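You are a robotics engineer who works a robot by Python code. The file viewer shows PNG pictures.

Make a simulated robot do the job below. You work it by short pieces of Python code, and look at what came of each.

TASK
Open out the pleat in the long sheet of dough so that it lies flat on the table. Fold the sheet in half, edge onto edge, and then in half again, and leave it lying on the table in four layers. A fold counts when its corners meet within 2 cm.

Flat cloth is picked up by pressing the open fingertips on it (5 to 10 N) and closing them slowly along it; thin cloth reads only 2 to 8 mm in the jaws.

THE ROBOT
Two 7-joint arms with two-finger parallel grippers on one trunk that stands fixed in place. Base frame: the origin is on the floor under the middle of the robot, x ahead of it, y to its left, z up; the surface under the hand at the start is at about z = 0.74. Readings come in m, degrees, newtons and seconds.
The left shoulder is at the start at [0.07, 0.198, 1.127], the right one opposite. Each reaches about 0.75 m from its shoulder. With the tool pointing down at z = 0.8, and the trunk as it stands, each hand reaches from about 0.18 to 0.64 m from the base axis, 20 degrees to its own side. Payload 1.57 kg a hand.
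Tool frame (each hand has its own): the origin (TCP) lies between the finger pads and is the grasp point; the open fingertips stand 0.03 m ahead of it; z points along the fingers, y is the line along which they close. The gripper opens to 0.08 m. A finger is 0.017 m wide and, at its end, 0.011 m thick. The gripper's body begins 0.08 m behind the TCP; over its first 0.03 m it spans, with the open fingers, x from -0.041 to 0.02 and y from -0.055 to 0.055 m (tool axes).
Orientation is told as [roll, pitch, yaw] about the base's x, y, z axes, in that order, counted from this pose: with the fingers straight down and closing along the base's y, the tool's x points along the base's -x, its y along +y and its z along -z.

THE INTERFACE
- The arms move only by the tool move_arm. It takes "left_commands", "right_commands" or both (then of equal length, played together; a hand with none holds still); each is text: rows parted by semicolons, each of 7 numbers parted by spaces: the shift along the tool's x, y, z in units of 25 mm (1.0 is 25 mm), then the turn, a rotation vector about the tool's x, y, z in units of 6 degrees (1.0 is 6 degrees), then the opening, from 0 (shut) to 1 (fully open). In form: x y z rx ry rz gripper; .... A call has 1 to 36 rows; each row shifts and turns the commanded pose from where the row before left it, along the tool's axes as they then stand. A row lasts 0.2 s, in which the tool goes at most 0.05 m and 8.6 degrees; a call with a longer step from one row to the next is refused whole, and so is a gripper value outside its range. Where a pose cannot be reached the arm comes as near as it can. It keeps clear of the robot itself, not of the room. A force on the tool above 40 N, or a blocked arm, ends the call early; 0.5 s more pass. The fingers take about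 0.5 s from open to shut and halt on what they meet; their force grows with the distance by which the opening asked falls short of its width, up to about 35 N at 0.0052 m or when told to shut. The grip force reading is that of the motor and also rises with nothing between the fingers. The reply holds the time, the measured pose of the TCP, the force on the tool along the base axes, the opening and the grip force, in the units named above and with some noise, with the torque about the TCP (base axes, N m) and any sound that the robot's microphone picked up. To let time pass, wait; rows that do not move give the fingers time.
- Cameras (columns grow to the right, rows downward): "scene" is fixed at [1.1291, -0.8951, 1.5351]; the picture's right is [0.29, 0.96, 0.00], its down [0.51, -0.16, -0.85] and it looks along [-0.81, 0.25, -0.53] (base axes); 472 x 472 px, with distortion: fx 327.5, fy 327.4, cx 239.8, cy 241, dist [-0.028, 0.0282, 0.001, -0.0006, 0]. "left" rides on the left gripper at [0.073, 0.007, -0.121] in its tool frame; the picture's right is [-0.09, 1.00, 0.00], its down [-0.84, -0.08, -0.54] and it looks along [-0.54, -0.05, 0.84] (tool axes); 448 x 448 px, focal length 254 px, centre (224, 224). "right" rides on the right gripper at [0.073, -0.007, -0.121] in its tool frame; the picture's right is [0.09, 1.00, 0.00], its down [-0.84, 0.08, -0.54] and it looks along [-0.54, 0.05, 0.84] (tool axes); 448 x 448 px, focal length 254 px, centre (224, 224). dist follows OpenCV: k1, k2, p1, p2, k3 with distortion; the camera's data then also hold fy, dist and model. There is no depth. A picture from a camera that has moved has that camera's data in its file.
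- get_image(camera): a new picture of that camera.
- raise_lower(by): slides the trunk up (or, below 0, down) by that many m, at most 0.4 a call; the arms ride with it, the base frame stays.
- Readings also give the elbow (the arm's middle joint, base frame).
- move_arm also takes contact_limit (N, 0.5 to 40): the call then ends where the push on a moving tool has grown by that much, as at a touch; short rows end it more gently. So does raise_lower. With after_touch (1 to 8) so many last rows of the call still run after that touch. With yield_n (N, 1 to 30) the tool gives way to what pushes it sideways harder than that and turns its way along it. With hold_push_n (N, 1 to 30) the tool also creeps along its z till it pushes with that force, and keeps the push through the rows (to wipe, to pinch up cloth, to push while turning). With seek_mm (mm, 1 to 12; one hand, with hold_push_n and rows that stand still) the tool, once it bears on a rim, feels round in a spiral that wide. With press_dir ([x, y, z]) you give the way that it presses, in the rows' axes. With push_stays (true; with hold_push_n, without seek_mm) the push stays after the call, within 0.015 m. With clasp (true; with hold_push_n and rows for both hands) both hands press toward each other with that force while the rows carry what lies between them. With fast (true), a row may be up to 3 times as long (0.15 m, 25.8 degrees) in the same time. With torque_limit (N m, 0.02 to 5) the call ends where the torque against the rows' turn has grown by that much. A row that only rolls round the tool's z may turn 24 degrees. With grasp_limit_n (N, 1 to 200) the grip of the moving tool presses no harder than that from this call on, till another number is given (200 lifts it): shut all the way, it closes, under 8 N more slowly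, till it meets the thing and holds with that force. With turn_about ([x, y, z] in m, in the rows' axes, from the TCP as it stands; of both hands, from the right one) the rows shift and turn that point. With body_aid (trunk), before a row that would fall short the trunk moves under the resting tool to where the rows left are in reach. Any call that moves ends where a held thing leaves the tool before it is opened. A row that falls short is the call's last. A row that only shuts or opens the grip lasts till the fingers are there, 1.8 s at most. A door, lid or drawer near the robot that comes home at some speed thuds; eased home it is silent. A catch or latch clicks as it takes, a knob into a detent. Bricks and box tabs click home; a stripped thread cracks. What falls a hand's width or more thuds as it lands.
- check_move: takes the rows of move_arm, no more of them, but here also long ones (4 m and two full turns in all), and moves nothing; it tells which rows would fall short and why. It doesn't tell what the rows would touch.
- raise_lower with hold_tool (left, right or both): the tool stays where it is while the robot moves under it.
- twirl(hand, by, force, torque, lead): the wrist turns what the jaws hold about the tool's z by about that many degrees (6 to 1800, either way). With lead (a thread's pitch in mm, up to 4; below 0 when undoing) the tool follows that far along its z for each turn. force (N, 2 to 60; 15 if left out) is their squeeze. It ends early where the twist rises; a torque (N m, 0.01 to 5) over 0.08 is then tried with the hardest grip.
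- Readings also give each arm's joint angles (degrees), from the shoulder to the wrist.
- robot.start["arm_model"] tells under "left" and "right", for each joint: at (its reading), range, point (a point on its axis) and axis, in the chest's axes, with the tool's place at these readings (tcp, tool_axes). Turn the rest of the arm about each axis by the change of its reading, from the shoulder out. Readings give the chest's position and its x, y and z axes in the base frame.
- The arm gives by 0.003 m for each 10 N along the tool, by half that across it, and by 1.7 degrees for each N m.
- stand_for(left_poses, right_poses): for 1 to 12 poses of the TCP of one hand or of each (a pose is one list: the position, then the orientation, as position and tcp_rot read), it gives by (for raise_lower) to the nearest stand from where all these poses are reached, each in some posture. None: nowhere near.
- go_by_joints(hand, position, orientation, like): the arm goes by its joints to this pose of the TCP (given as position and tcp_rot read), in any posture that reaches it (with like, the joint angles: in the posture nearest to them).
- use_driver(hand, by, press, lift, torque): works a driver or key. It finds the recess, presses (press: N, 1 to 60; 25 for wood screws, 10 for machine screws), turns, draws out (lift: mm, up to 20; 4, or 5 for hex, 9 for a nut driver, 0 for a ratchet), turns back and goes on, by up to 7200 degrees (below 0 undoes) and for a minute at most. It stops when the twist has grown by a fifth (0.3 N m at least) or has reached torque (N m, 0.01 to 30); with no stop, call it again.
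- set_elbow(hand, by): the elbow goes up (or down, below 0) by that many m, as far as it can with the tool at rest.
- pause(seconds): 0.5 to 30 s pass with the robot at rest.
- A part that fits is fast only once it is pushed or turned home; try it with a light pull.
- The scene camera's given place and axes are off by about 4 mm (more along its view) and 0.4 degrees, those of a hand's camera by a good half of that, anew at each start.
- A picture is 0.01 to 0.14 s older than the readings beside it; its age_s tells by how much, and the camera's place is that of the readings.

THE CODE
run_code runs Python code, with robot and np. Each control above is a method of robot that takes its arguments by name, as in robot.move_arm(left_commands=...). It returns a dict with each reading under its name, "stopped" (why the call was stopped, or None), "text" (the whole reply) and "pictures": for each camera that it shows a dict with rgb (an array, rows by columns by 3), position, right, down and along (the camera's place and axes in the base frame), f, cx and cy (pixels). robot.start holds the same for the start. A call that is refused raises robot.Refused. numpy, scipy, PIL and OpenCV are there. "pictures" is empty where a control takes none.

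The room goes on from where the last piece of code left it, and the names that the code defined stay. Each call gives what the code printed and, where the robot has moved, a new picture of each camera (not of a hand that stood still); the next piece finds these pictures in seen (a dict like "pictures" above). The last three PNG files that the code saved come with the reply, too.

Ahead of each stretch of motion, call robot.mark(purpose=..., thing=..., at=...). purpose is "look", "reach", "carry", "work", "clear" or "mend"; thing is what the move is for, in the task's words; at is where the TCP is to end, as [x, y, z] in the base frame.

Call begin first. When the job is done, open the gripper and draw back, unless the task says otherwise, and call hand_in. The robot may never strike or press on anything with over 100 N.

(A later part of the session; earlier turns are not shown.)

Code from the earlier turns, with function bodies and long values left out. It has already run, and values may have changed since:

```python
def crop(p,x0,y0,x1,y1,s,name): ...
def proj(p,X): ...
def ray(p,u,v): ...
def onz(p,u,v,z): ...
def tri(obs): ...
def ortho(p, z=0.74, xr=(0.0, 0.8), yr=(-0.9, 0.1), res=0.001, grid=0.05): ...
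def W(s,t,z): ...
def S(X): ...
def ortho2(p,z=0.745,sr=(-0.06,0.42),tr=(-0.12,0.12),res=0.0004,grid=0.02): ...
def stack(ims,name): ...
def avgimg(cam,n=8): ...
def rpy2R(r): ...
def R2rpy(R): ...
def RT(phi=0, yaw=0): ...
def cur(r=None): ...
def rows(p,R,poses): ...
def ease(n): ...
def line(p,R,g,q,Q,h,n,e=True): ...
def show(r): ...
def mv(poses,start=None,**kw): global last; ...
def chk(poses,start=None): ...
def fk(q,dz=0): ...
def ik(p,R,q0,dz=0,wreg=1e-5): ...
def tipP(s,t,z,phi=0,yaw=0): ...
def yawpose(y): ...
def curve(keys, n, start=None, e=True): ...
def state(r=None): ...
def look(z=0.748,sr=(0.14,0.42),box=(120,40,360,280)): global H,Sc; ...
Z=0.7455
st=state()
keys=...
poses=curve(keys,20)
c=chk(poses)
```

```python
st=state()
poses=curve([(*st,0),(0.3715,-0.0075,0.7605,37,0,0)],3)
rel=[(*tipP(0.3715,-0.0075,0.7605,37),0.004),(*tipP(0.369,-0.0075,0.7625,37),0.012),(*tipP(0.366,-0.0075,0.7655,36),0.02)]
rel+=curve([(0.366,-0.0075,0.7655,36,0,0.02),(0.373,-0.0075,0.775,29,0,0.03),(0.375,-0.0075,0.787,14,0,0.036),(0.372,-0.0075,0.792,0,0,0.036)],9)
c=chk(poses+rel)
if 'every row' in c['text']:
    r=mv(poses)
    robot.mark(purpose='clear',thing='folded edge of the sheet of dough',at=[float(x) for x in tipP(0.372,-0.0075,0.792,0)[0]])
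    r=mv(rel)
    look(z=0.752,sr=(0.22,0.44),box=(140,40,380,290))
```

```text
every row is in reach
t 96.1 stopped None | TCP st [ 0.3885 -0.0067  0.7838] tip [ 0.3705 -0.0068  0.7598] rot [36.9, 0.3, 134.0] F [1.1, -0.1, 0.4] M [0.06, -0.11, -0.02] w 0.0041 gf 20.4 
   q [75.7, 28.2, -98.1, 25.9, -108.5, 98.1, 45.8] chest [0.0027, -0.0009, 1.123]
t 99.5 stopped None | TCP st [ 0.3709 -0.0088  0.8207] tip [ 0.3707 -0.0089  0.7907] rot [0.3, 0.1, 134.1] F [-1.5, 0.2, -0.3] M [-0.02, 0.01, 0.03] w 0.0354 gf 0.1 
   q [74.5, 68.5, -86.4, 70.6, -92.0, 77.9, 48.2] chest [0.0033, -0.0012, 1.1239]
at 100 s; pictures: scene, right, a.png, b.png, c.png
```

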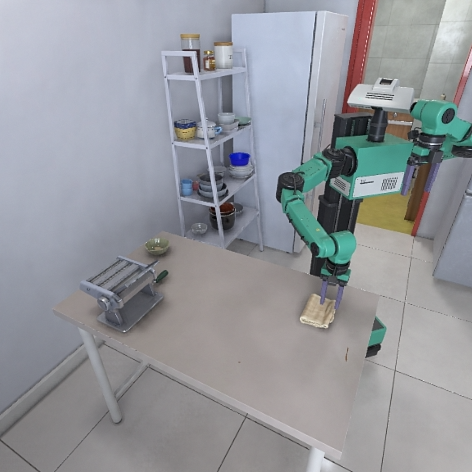

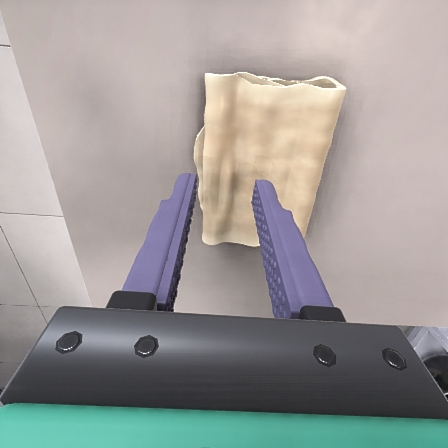

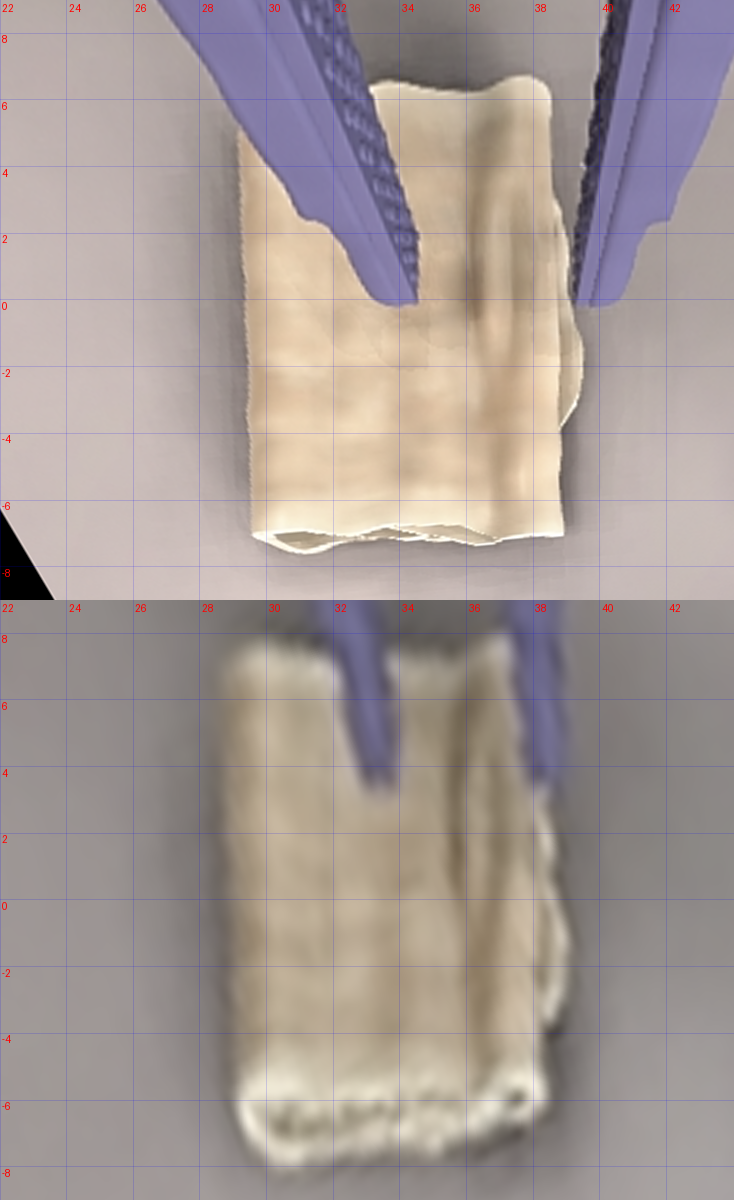

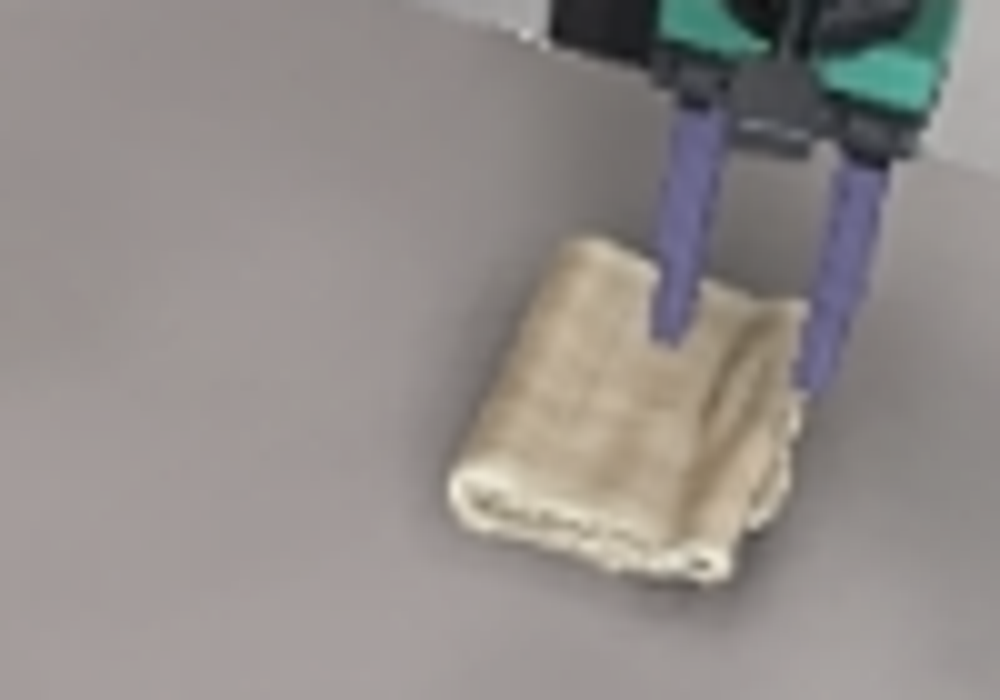

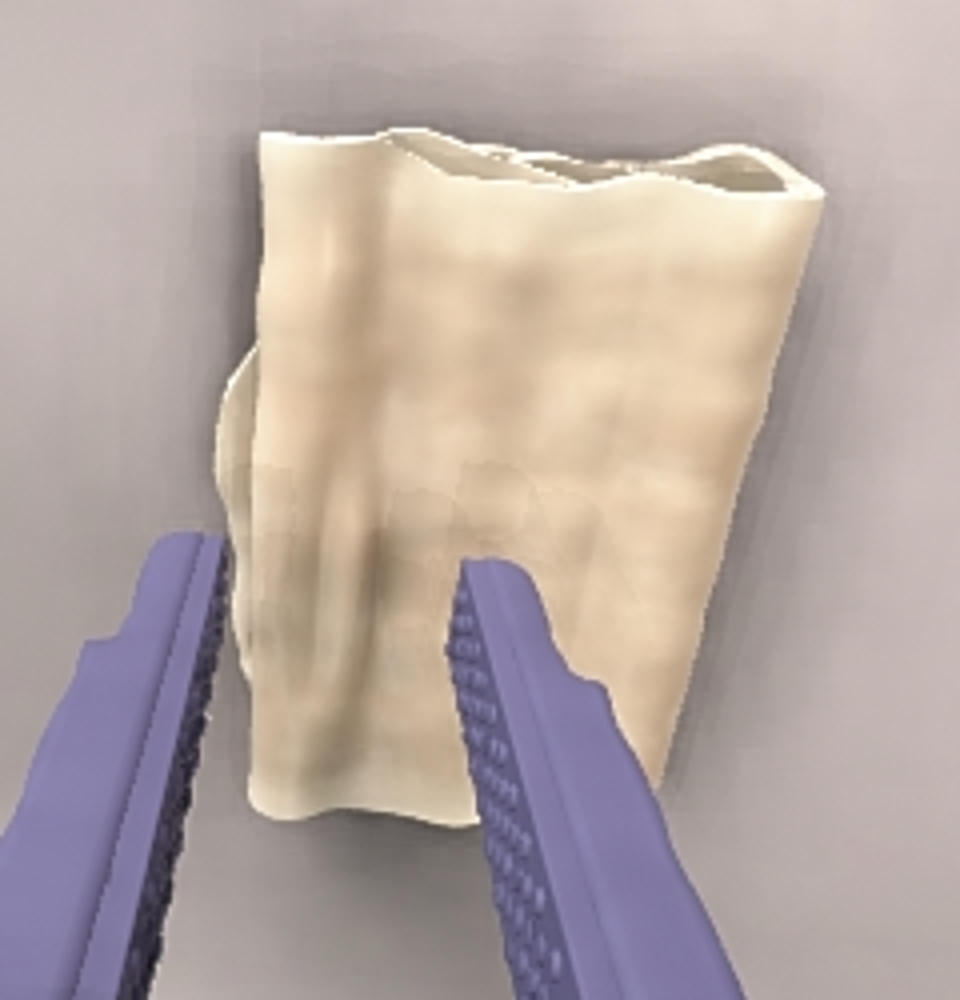

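```python
st=state()
robot.mark(purpose='work',thing='corners of the folded sheet of dough',at=[float(x) for x in tipP(0.375,-0.006,0.754,0,90)[0]])
n=13;u=ease(n)
poses=[(*tipP(st[0]+(0.375-st[0])*k,st[1]+(-0.006-st[1])*k,st[2]+(0.774-st[2])*k*k,0,90*k),0.036+0.044*min(1,1.3*k)) for k in u]
print(np.max(np.diff(u))*90)
n=14;u=ease(n)
poses=[(*tipP(st[0]+(0.375-st[0])*k,st[1]+(-0.006-st[1])*k,st[2]+(0.774-st[2])*k*k,0,90*k),0.036+0.044*min(1,1.3*k)) for k in u]
c=chk(poses)
if 'every row' in c['text']:
    r=mv(poses)
    look(z=0.752,sr=(0.22,0.44),box=(90,80,360,290))
```

```text
8.643604915794272
every row is in reach
t 102.8 stopped None | TCP st [ 0.3743 -0.0042  0.8054] tip [ 0.3745 -0.0042  0.7754] rot [0.0, 0.4, -136.2] F [-0.2, -0.1, 0.3] M [0.01, -0.04, 0.01] w 0.0795 gf 0.1 
   q [74.0, 67.9, -88.8, 70.5, -91.0, 74.9, -41.1] chest [0.0035, -0.0012, 1.1235]
at 103 s; pictures: scene, right, a.png, b.png, c.png
```

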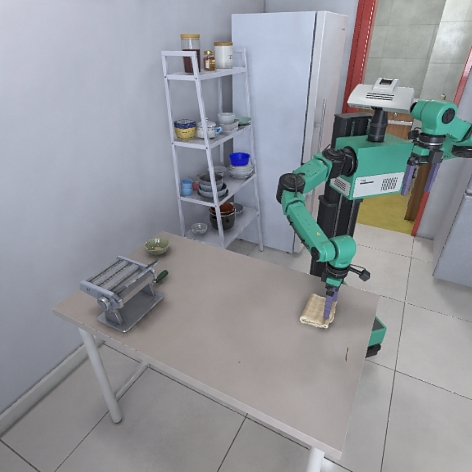

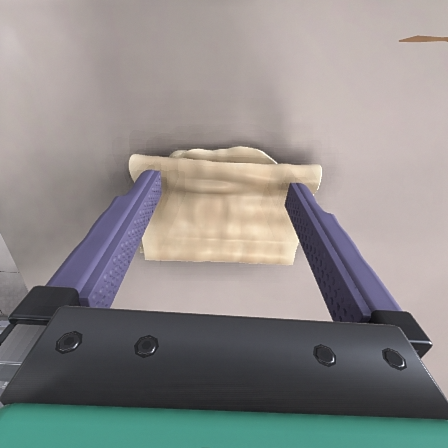

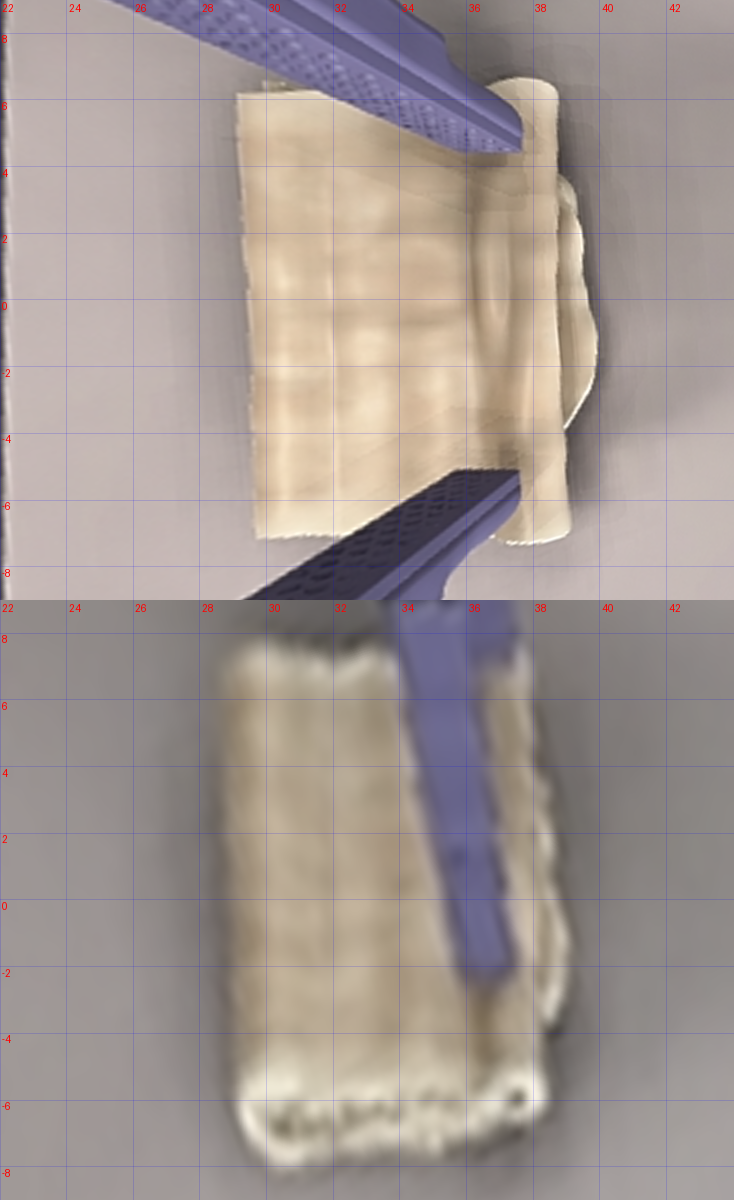

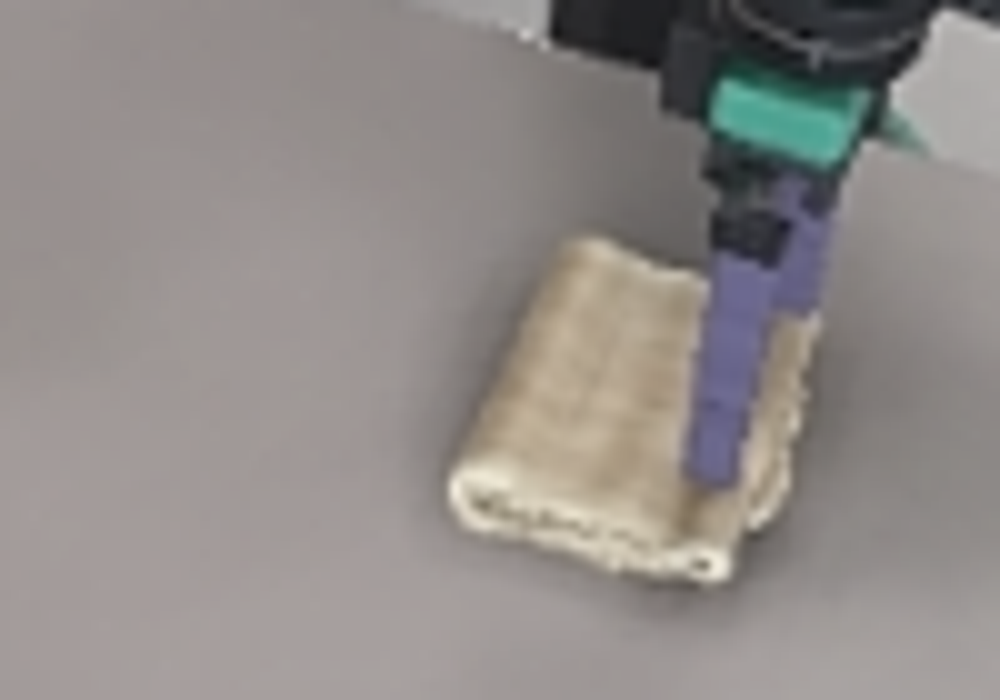

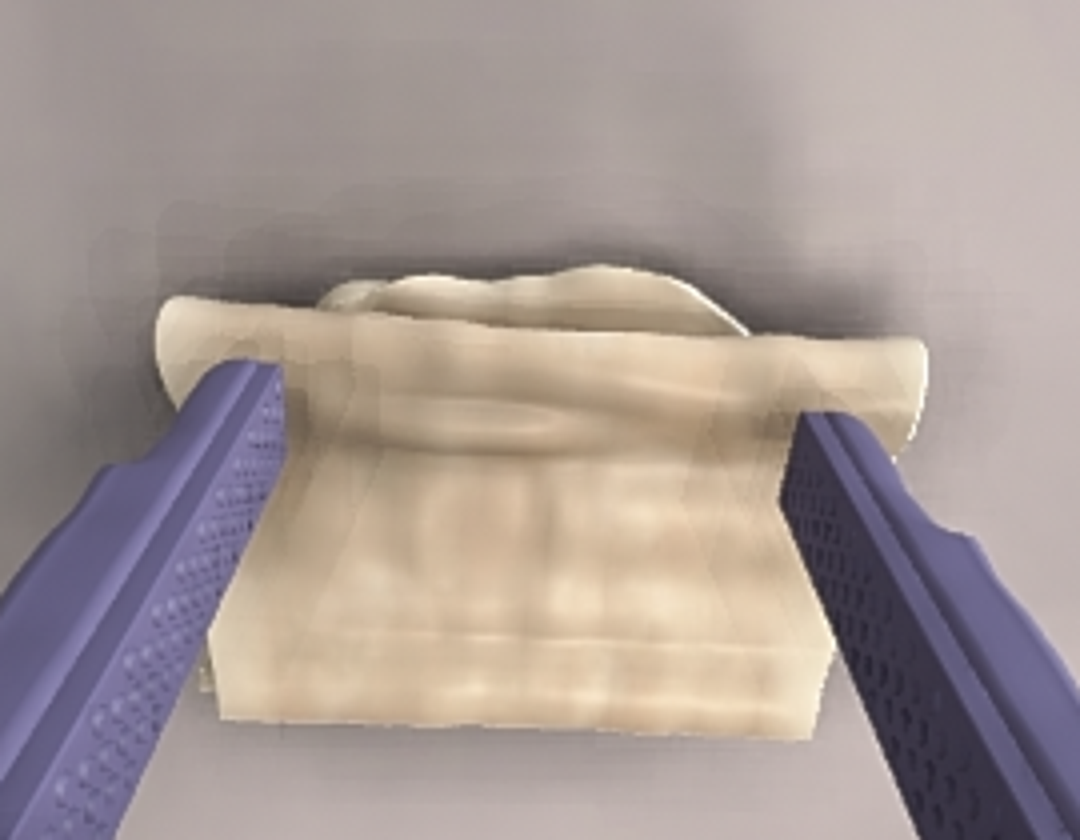

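```python
p0,Rc=cur()
pb,Rb=tipP(0.376,-0.0045,0.746,0,90)
r=mv(line(p0,Rc,0.08,pb,Rb,0.08,12,False),contact_limit=5)
look(z=0.752,sr=(0.22,0.44),box=(90,80,360,290))
```

```text
t 105.5 stopped stopped in row 11 (right hand): the force on the tool changed by as much as was asked; the commanded pose now lies on the row's line, as far along as the tool got | TCP st [ 0.3752 -0.0049  0.7835] tip [ 0.3753 -0.0049  0.7535] rot [-0.1, 0.2, -135.8] F [-0.1, 0.7, 2.9] M [-0.01, 0.0, 0.0] w 0.0794 gf 0.1 
   q [71.4, 66.2, -89.2, 68.1, -90.8, 72.0, -42.2] chest [0.0032, -0.0012, 1.1222]
at 106 s; pictures: scene, right, a.png, b.png, c.png
```

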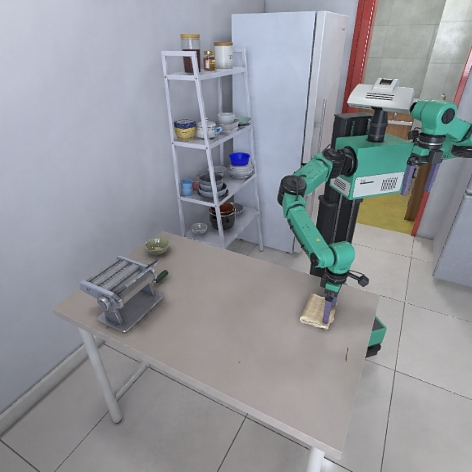

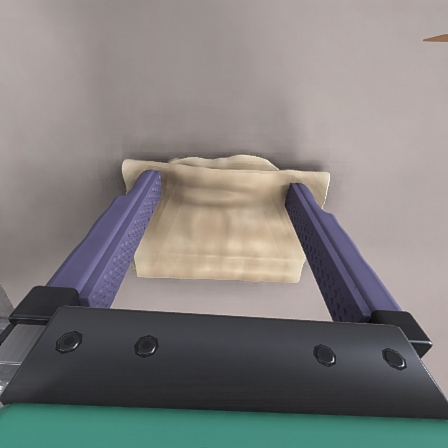

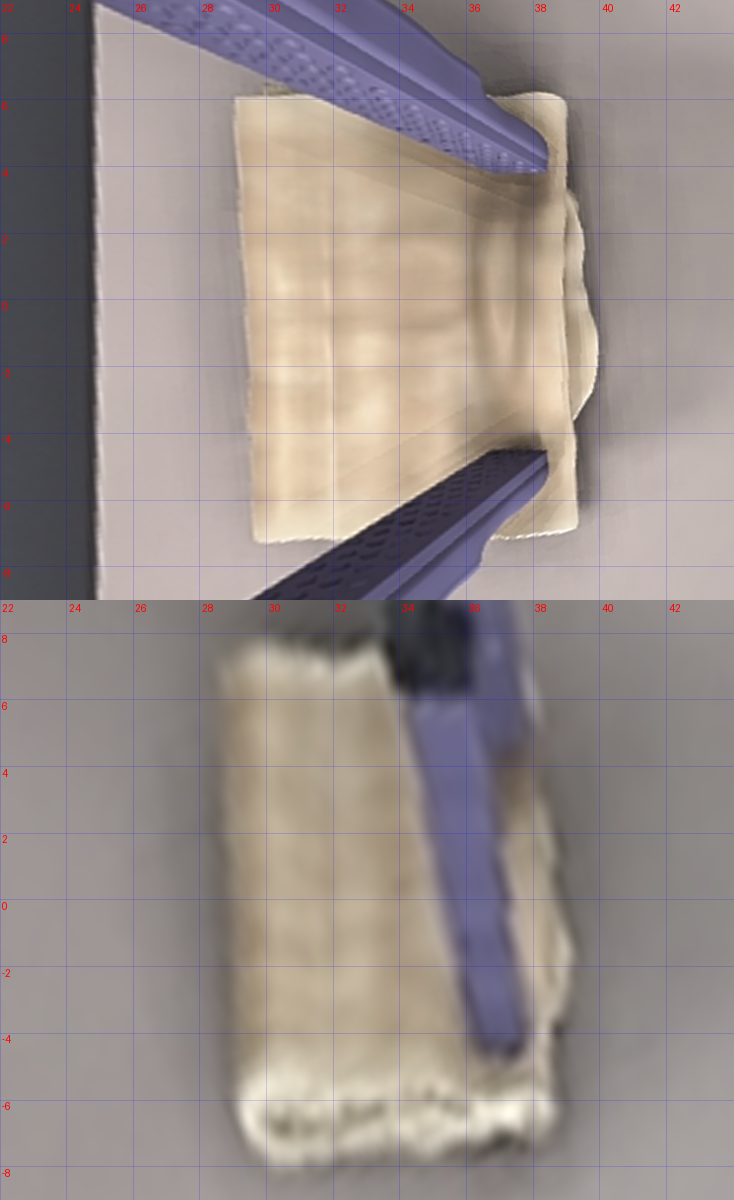

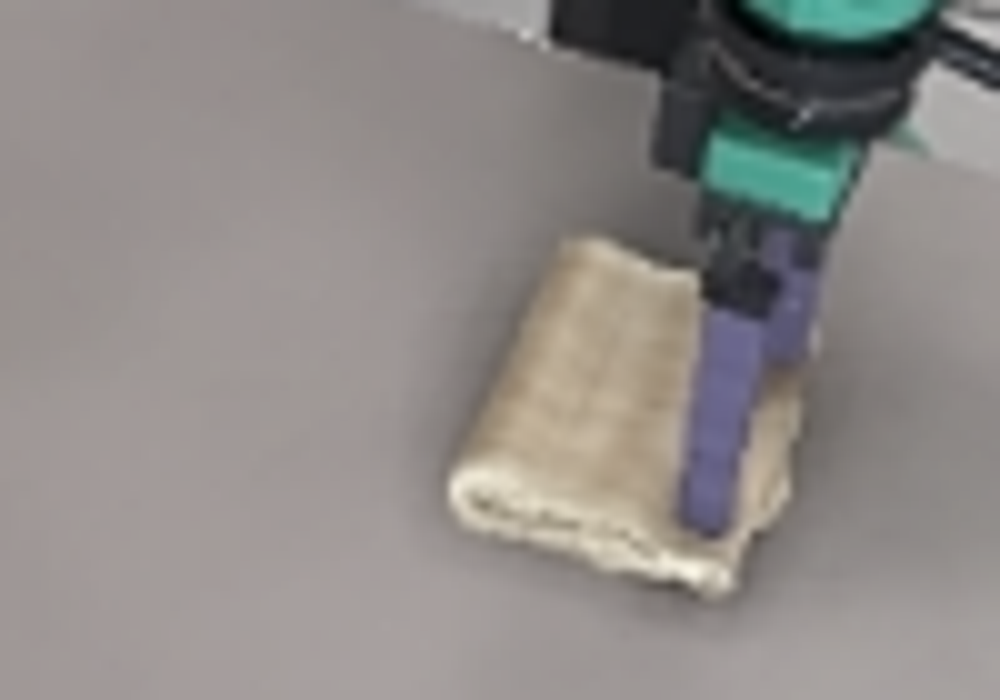

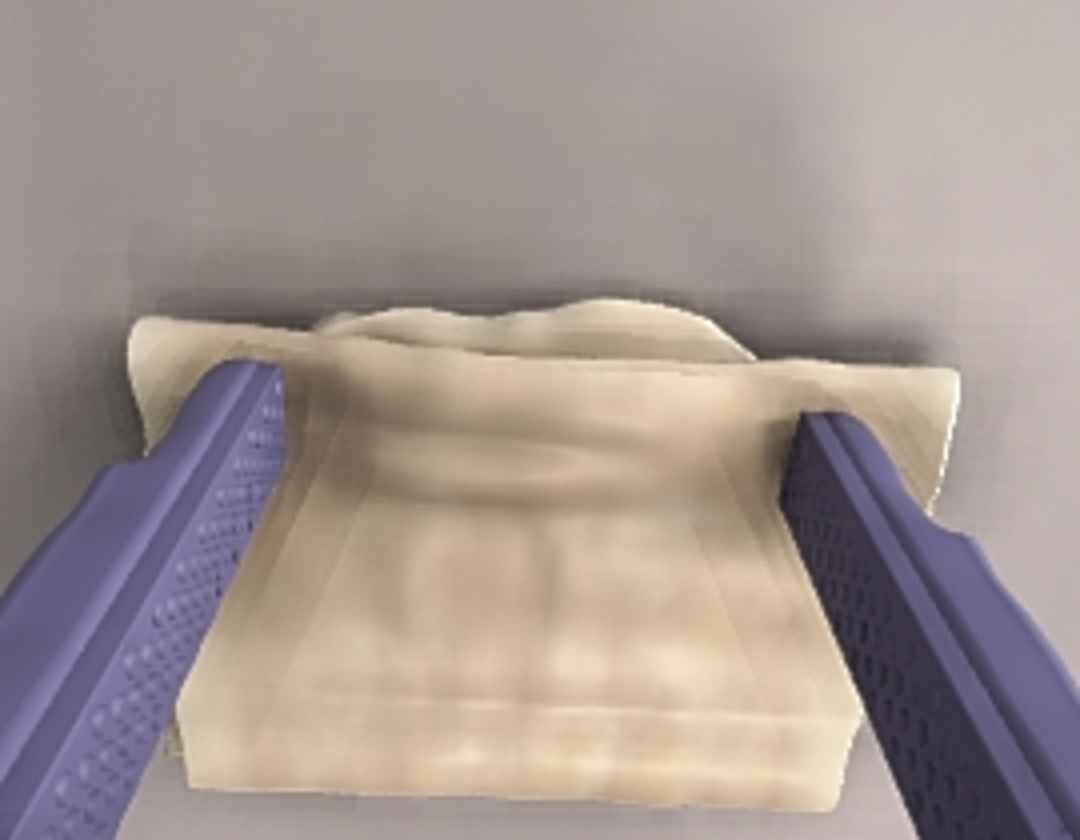

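```python
st=state()
robot.mark(purpose='clear',thing='folded sheet of dough',at=[float(x) for x in tipP(0.465,0.0,0.85,0,90)[0]])
keys=[(st[0],st[1],st[2],0,90,0.08),(0.377,-0.005,0.78,0,90,0.08),(0.41,-0.003,0.82,0,90,0.08),(0.465,0.0,0.85,0,90,0.08)]
poses=curve(keys,12)
c=chk(poses)
if 'every row' in c['text']:
    r=mv(poses)
    H=avgimg('right',10);Sc=avgimg('scene',12)
    stack([ortho2(H,z=0.748,sr=(0.24,0.44),tr=(-0.09,0.09),res=0.0003),ortho2(Sc,z=0.748,sr=(0.24,0.44),tr=(-0.09,0.09),res=0.0003)],'a.png')
    crop(Sc,292,286,344,336,18,'b.png')
    crop(H,140,170,310,300,6,'c.png')
```

```text
every row is in reach
t 108.4 stopped None | TCP st [0.4668 0.0009 0.8802] tip [0.4667 0.0009 0.8502] rot [-0.1, -0.2, -136.3] F [0.3, -0.2, -0.6] M [0.0, 0.01, 0.03] w 0.0795 gf 0.0 
   q [83.2, 51.9, -84.8, 60.0, -93.7, 87.8, -35.7] chest [0.0039, -0.001, 1.1232]
at 108 s; pictures: scene, right, a.png, b.png, c.png
```

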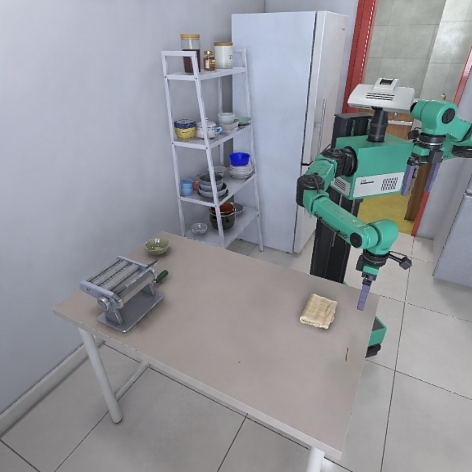

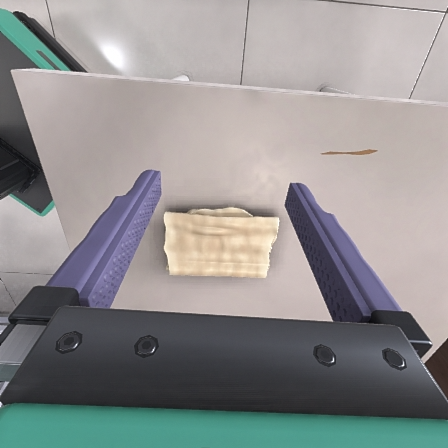

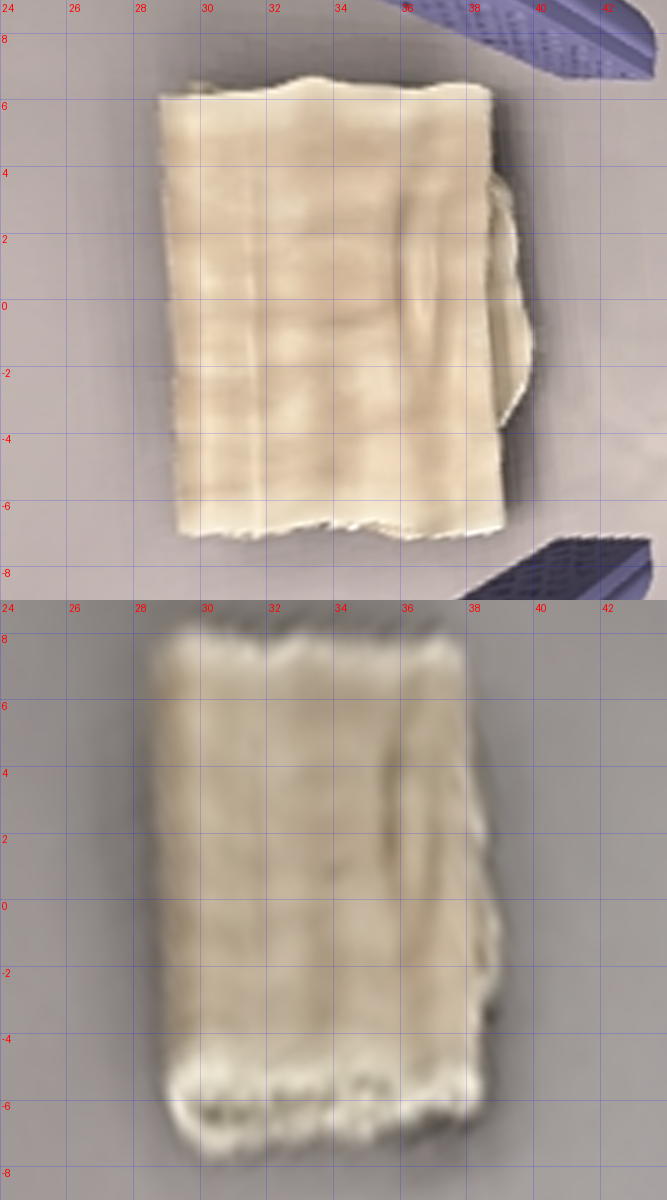

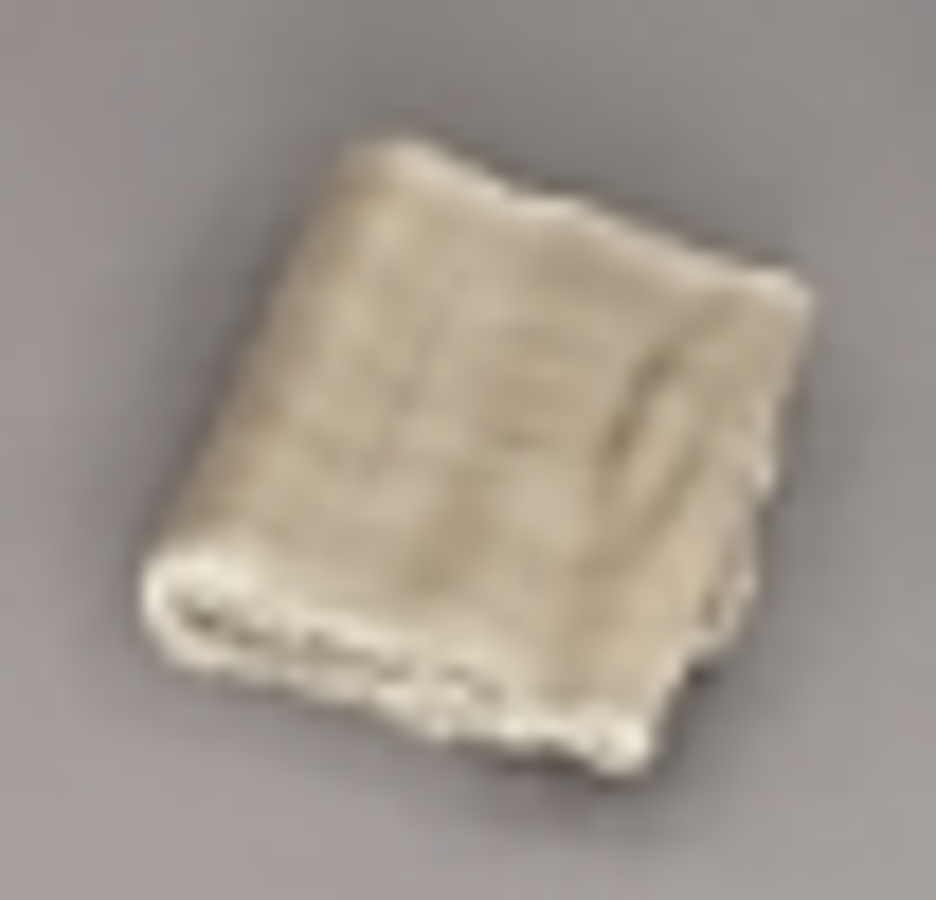

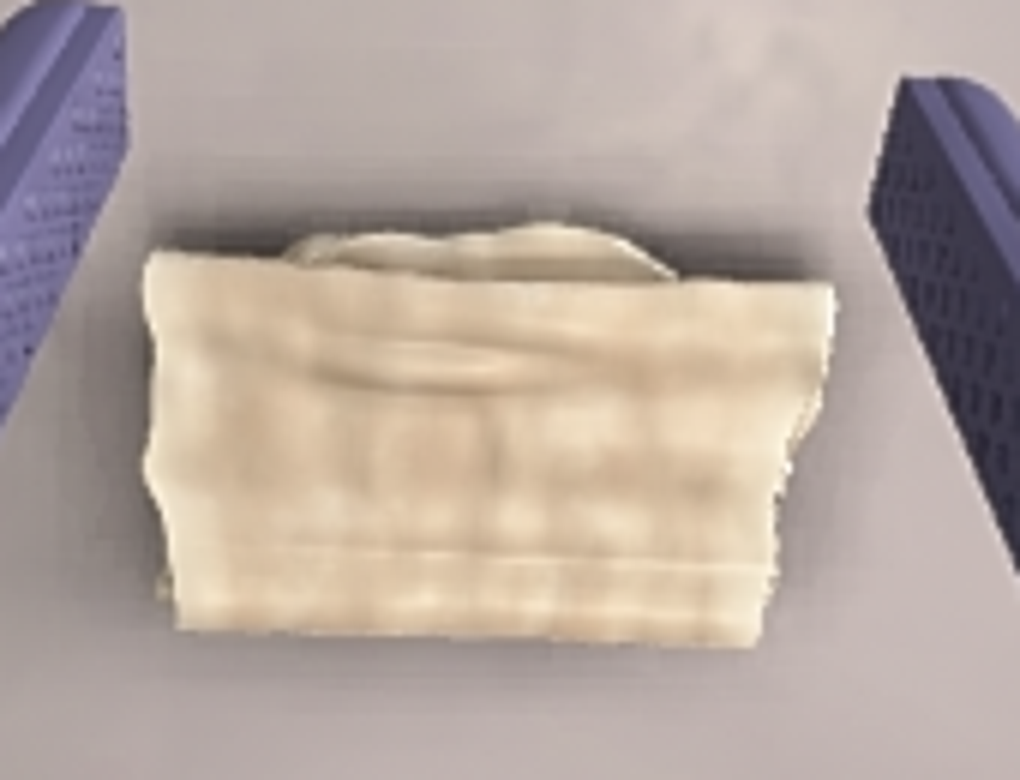

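Request:
hand_in()

```text
Handed in.
```

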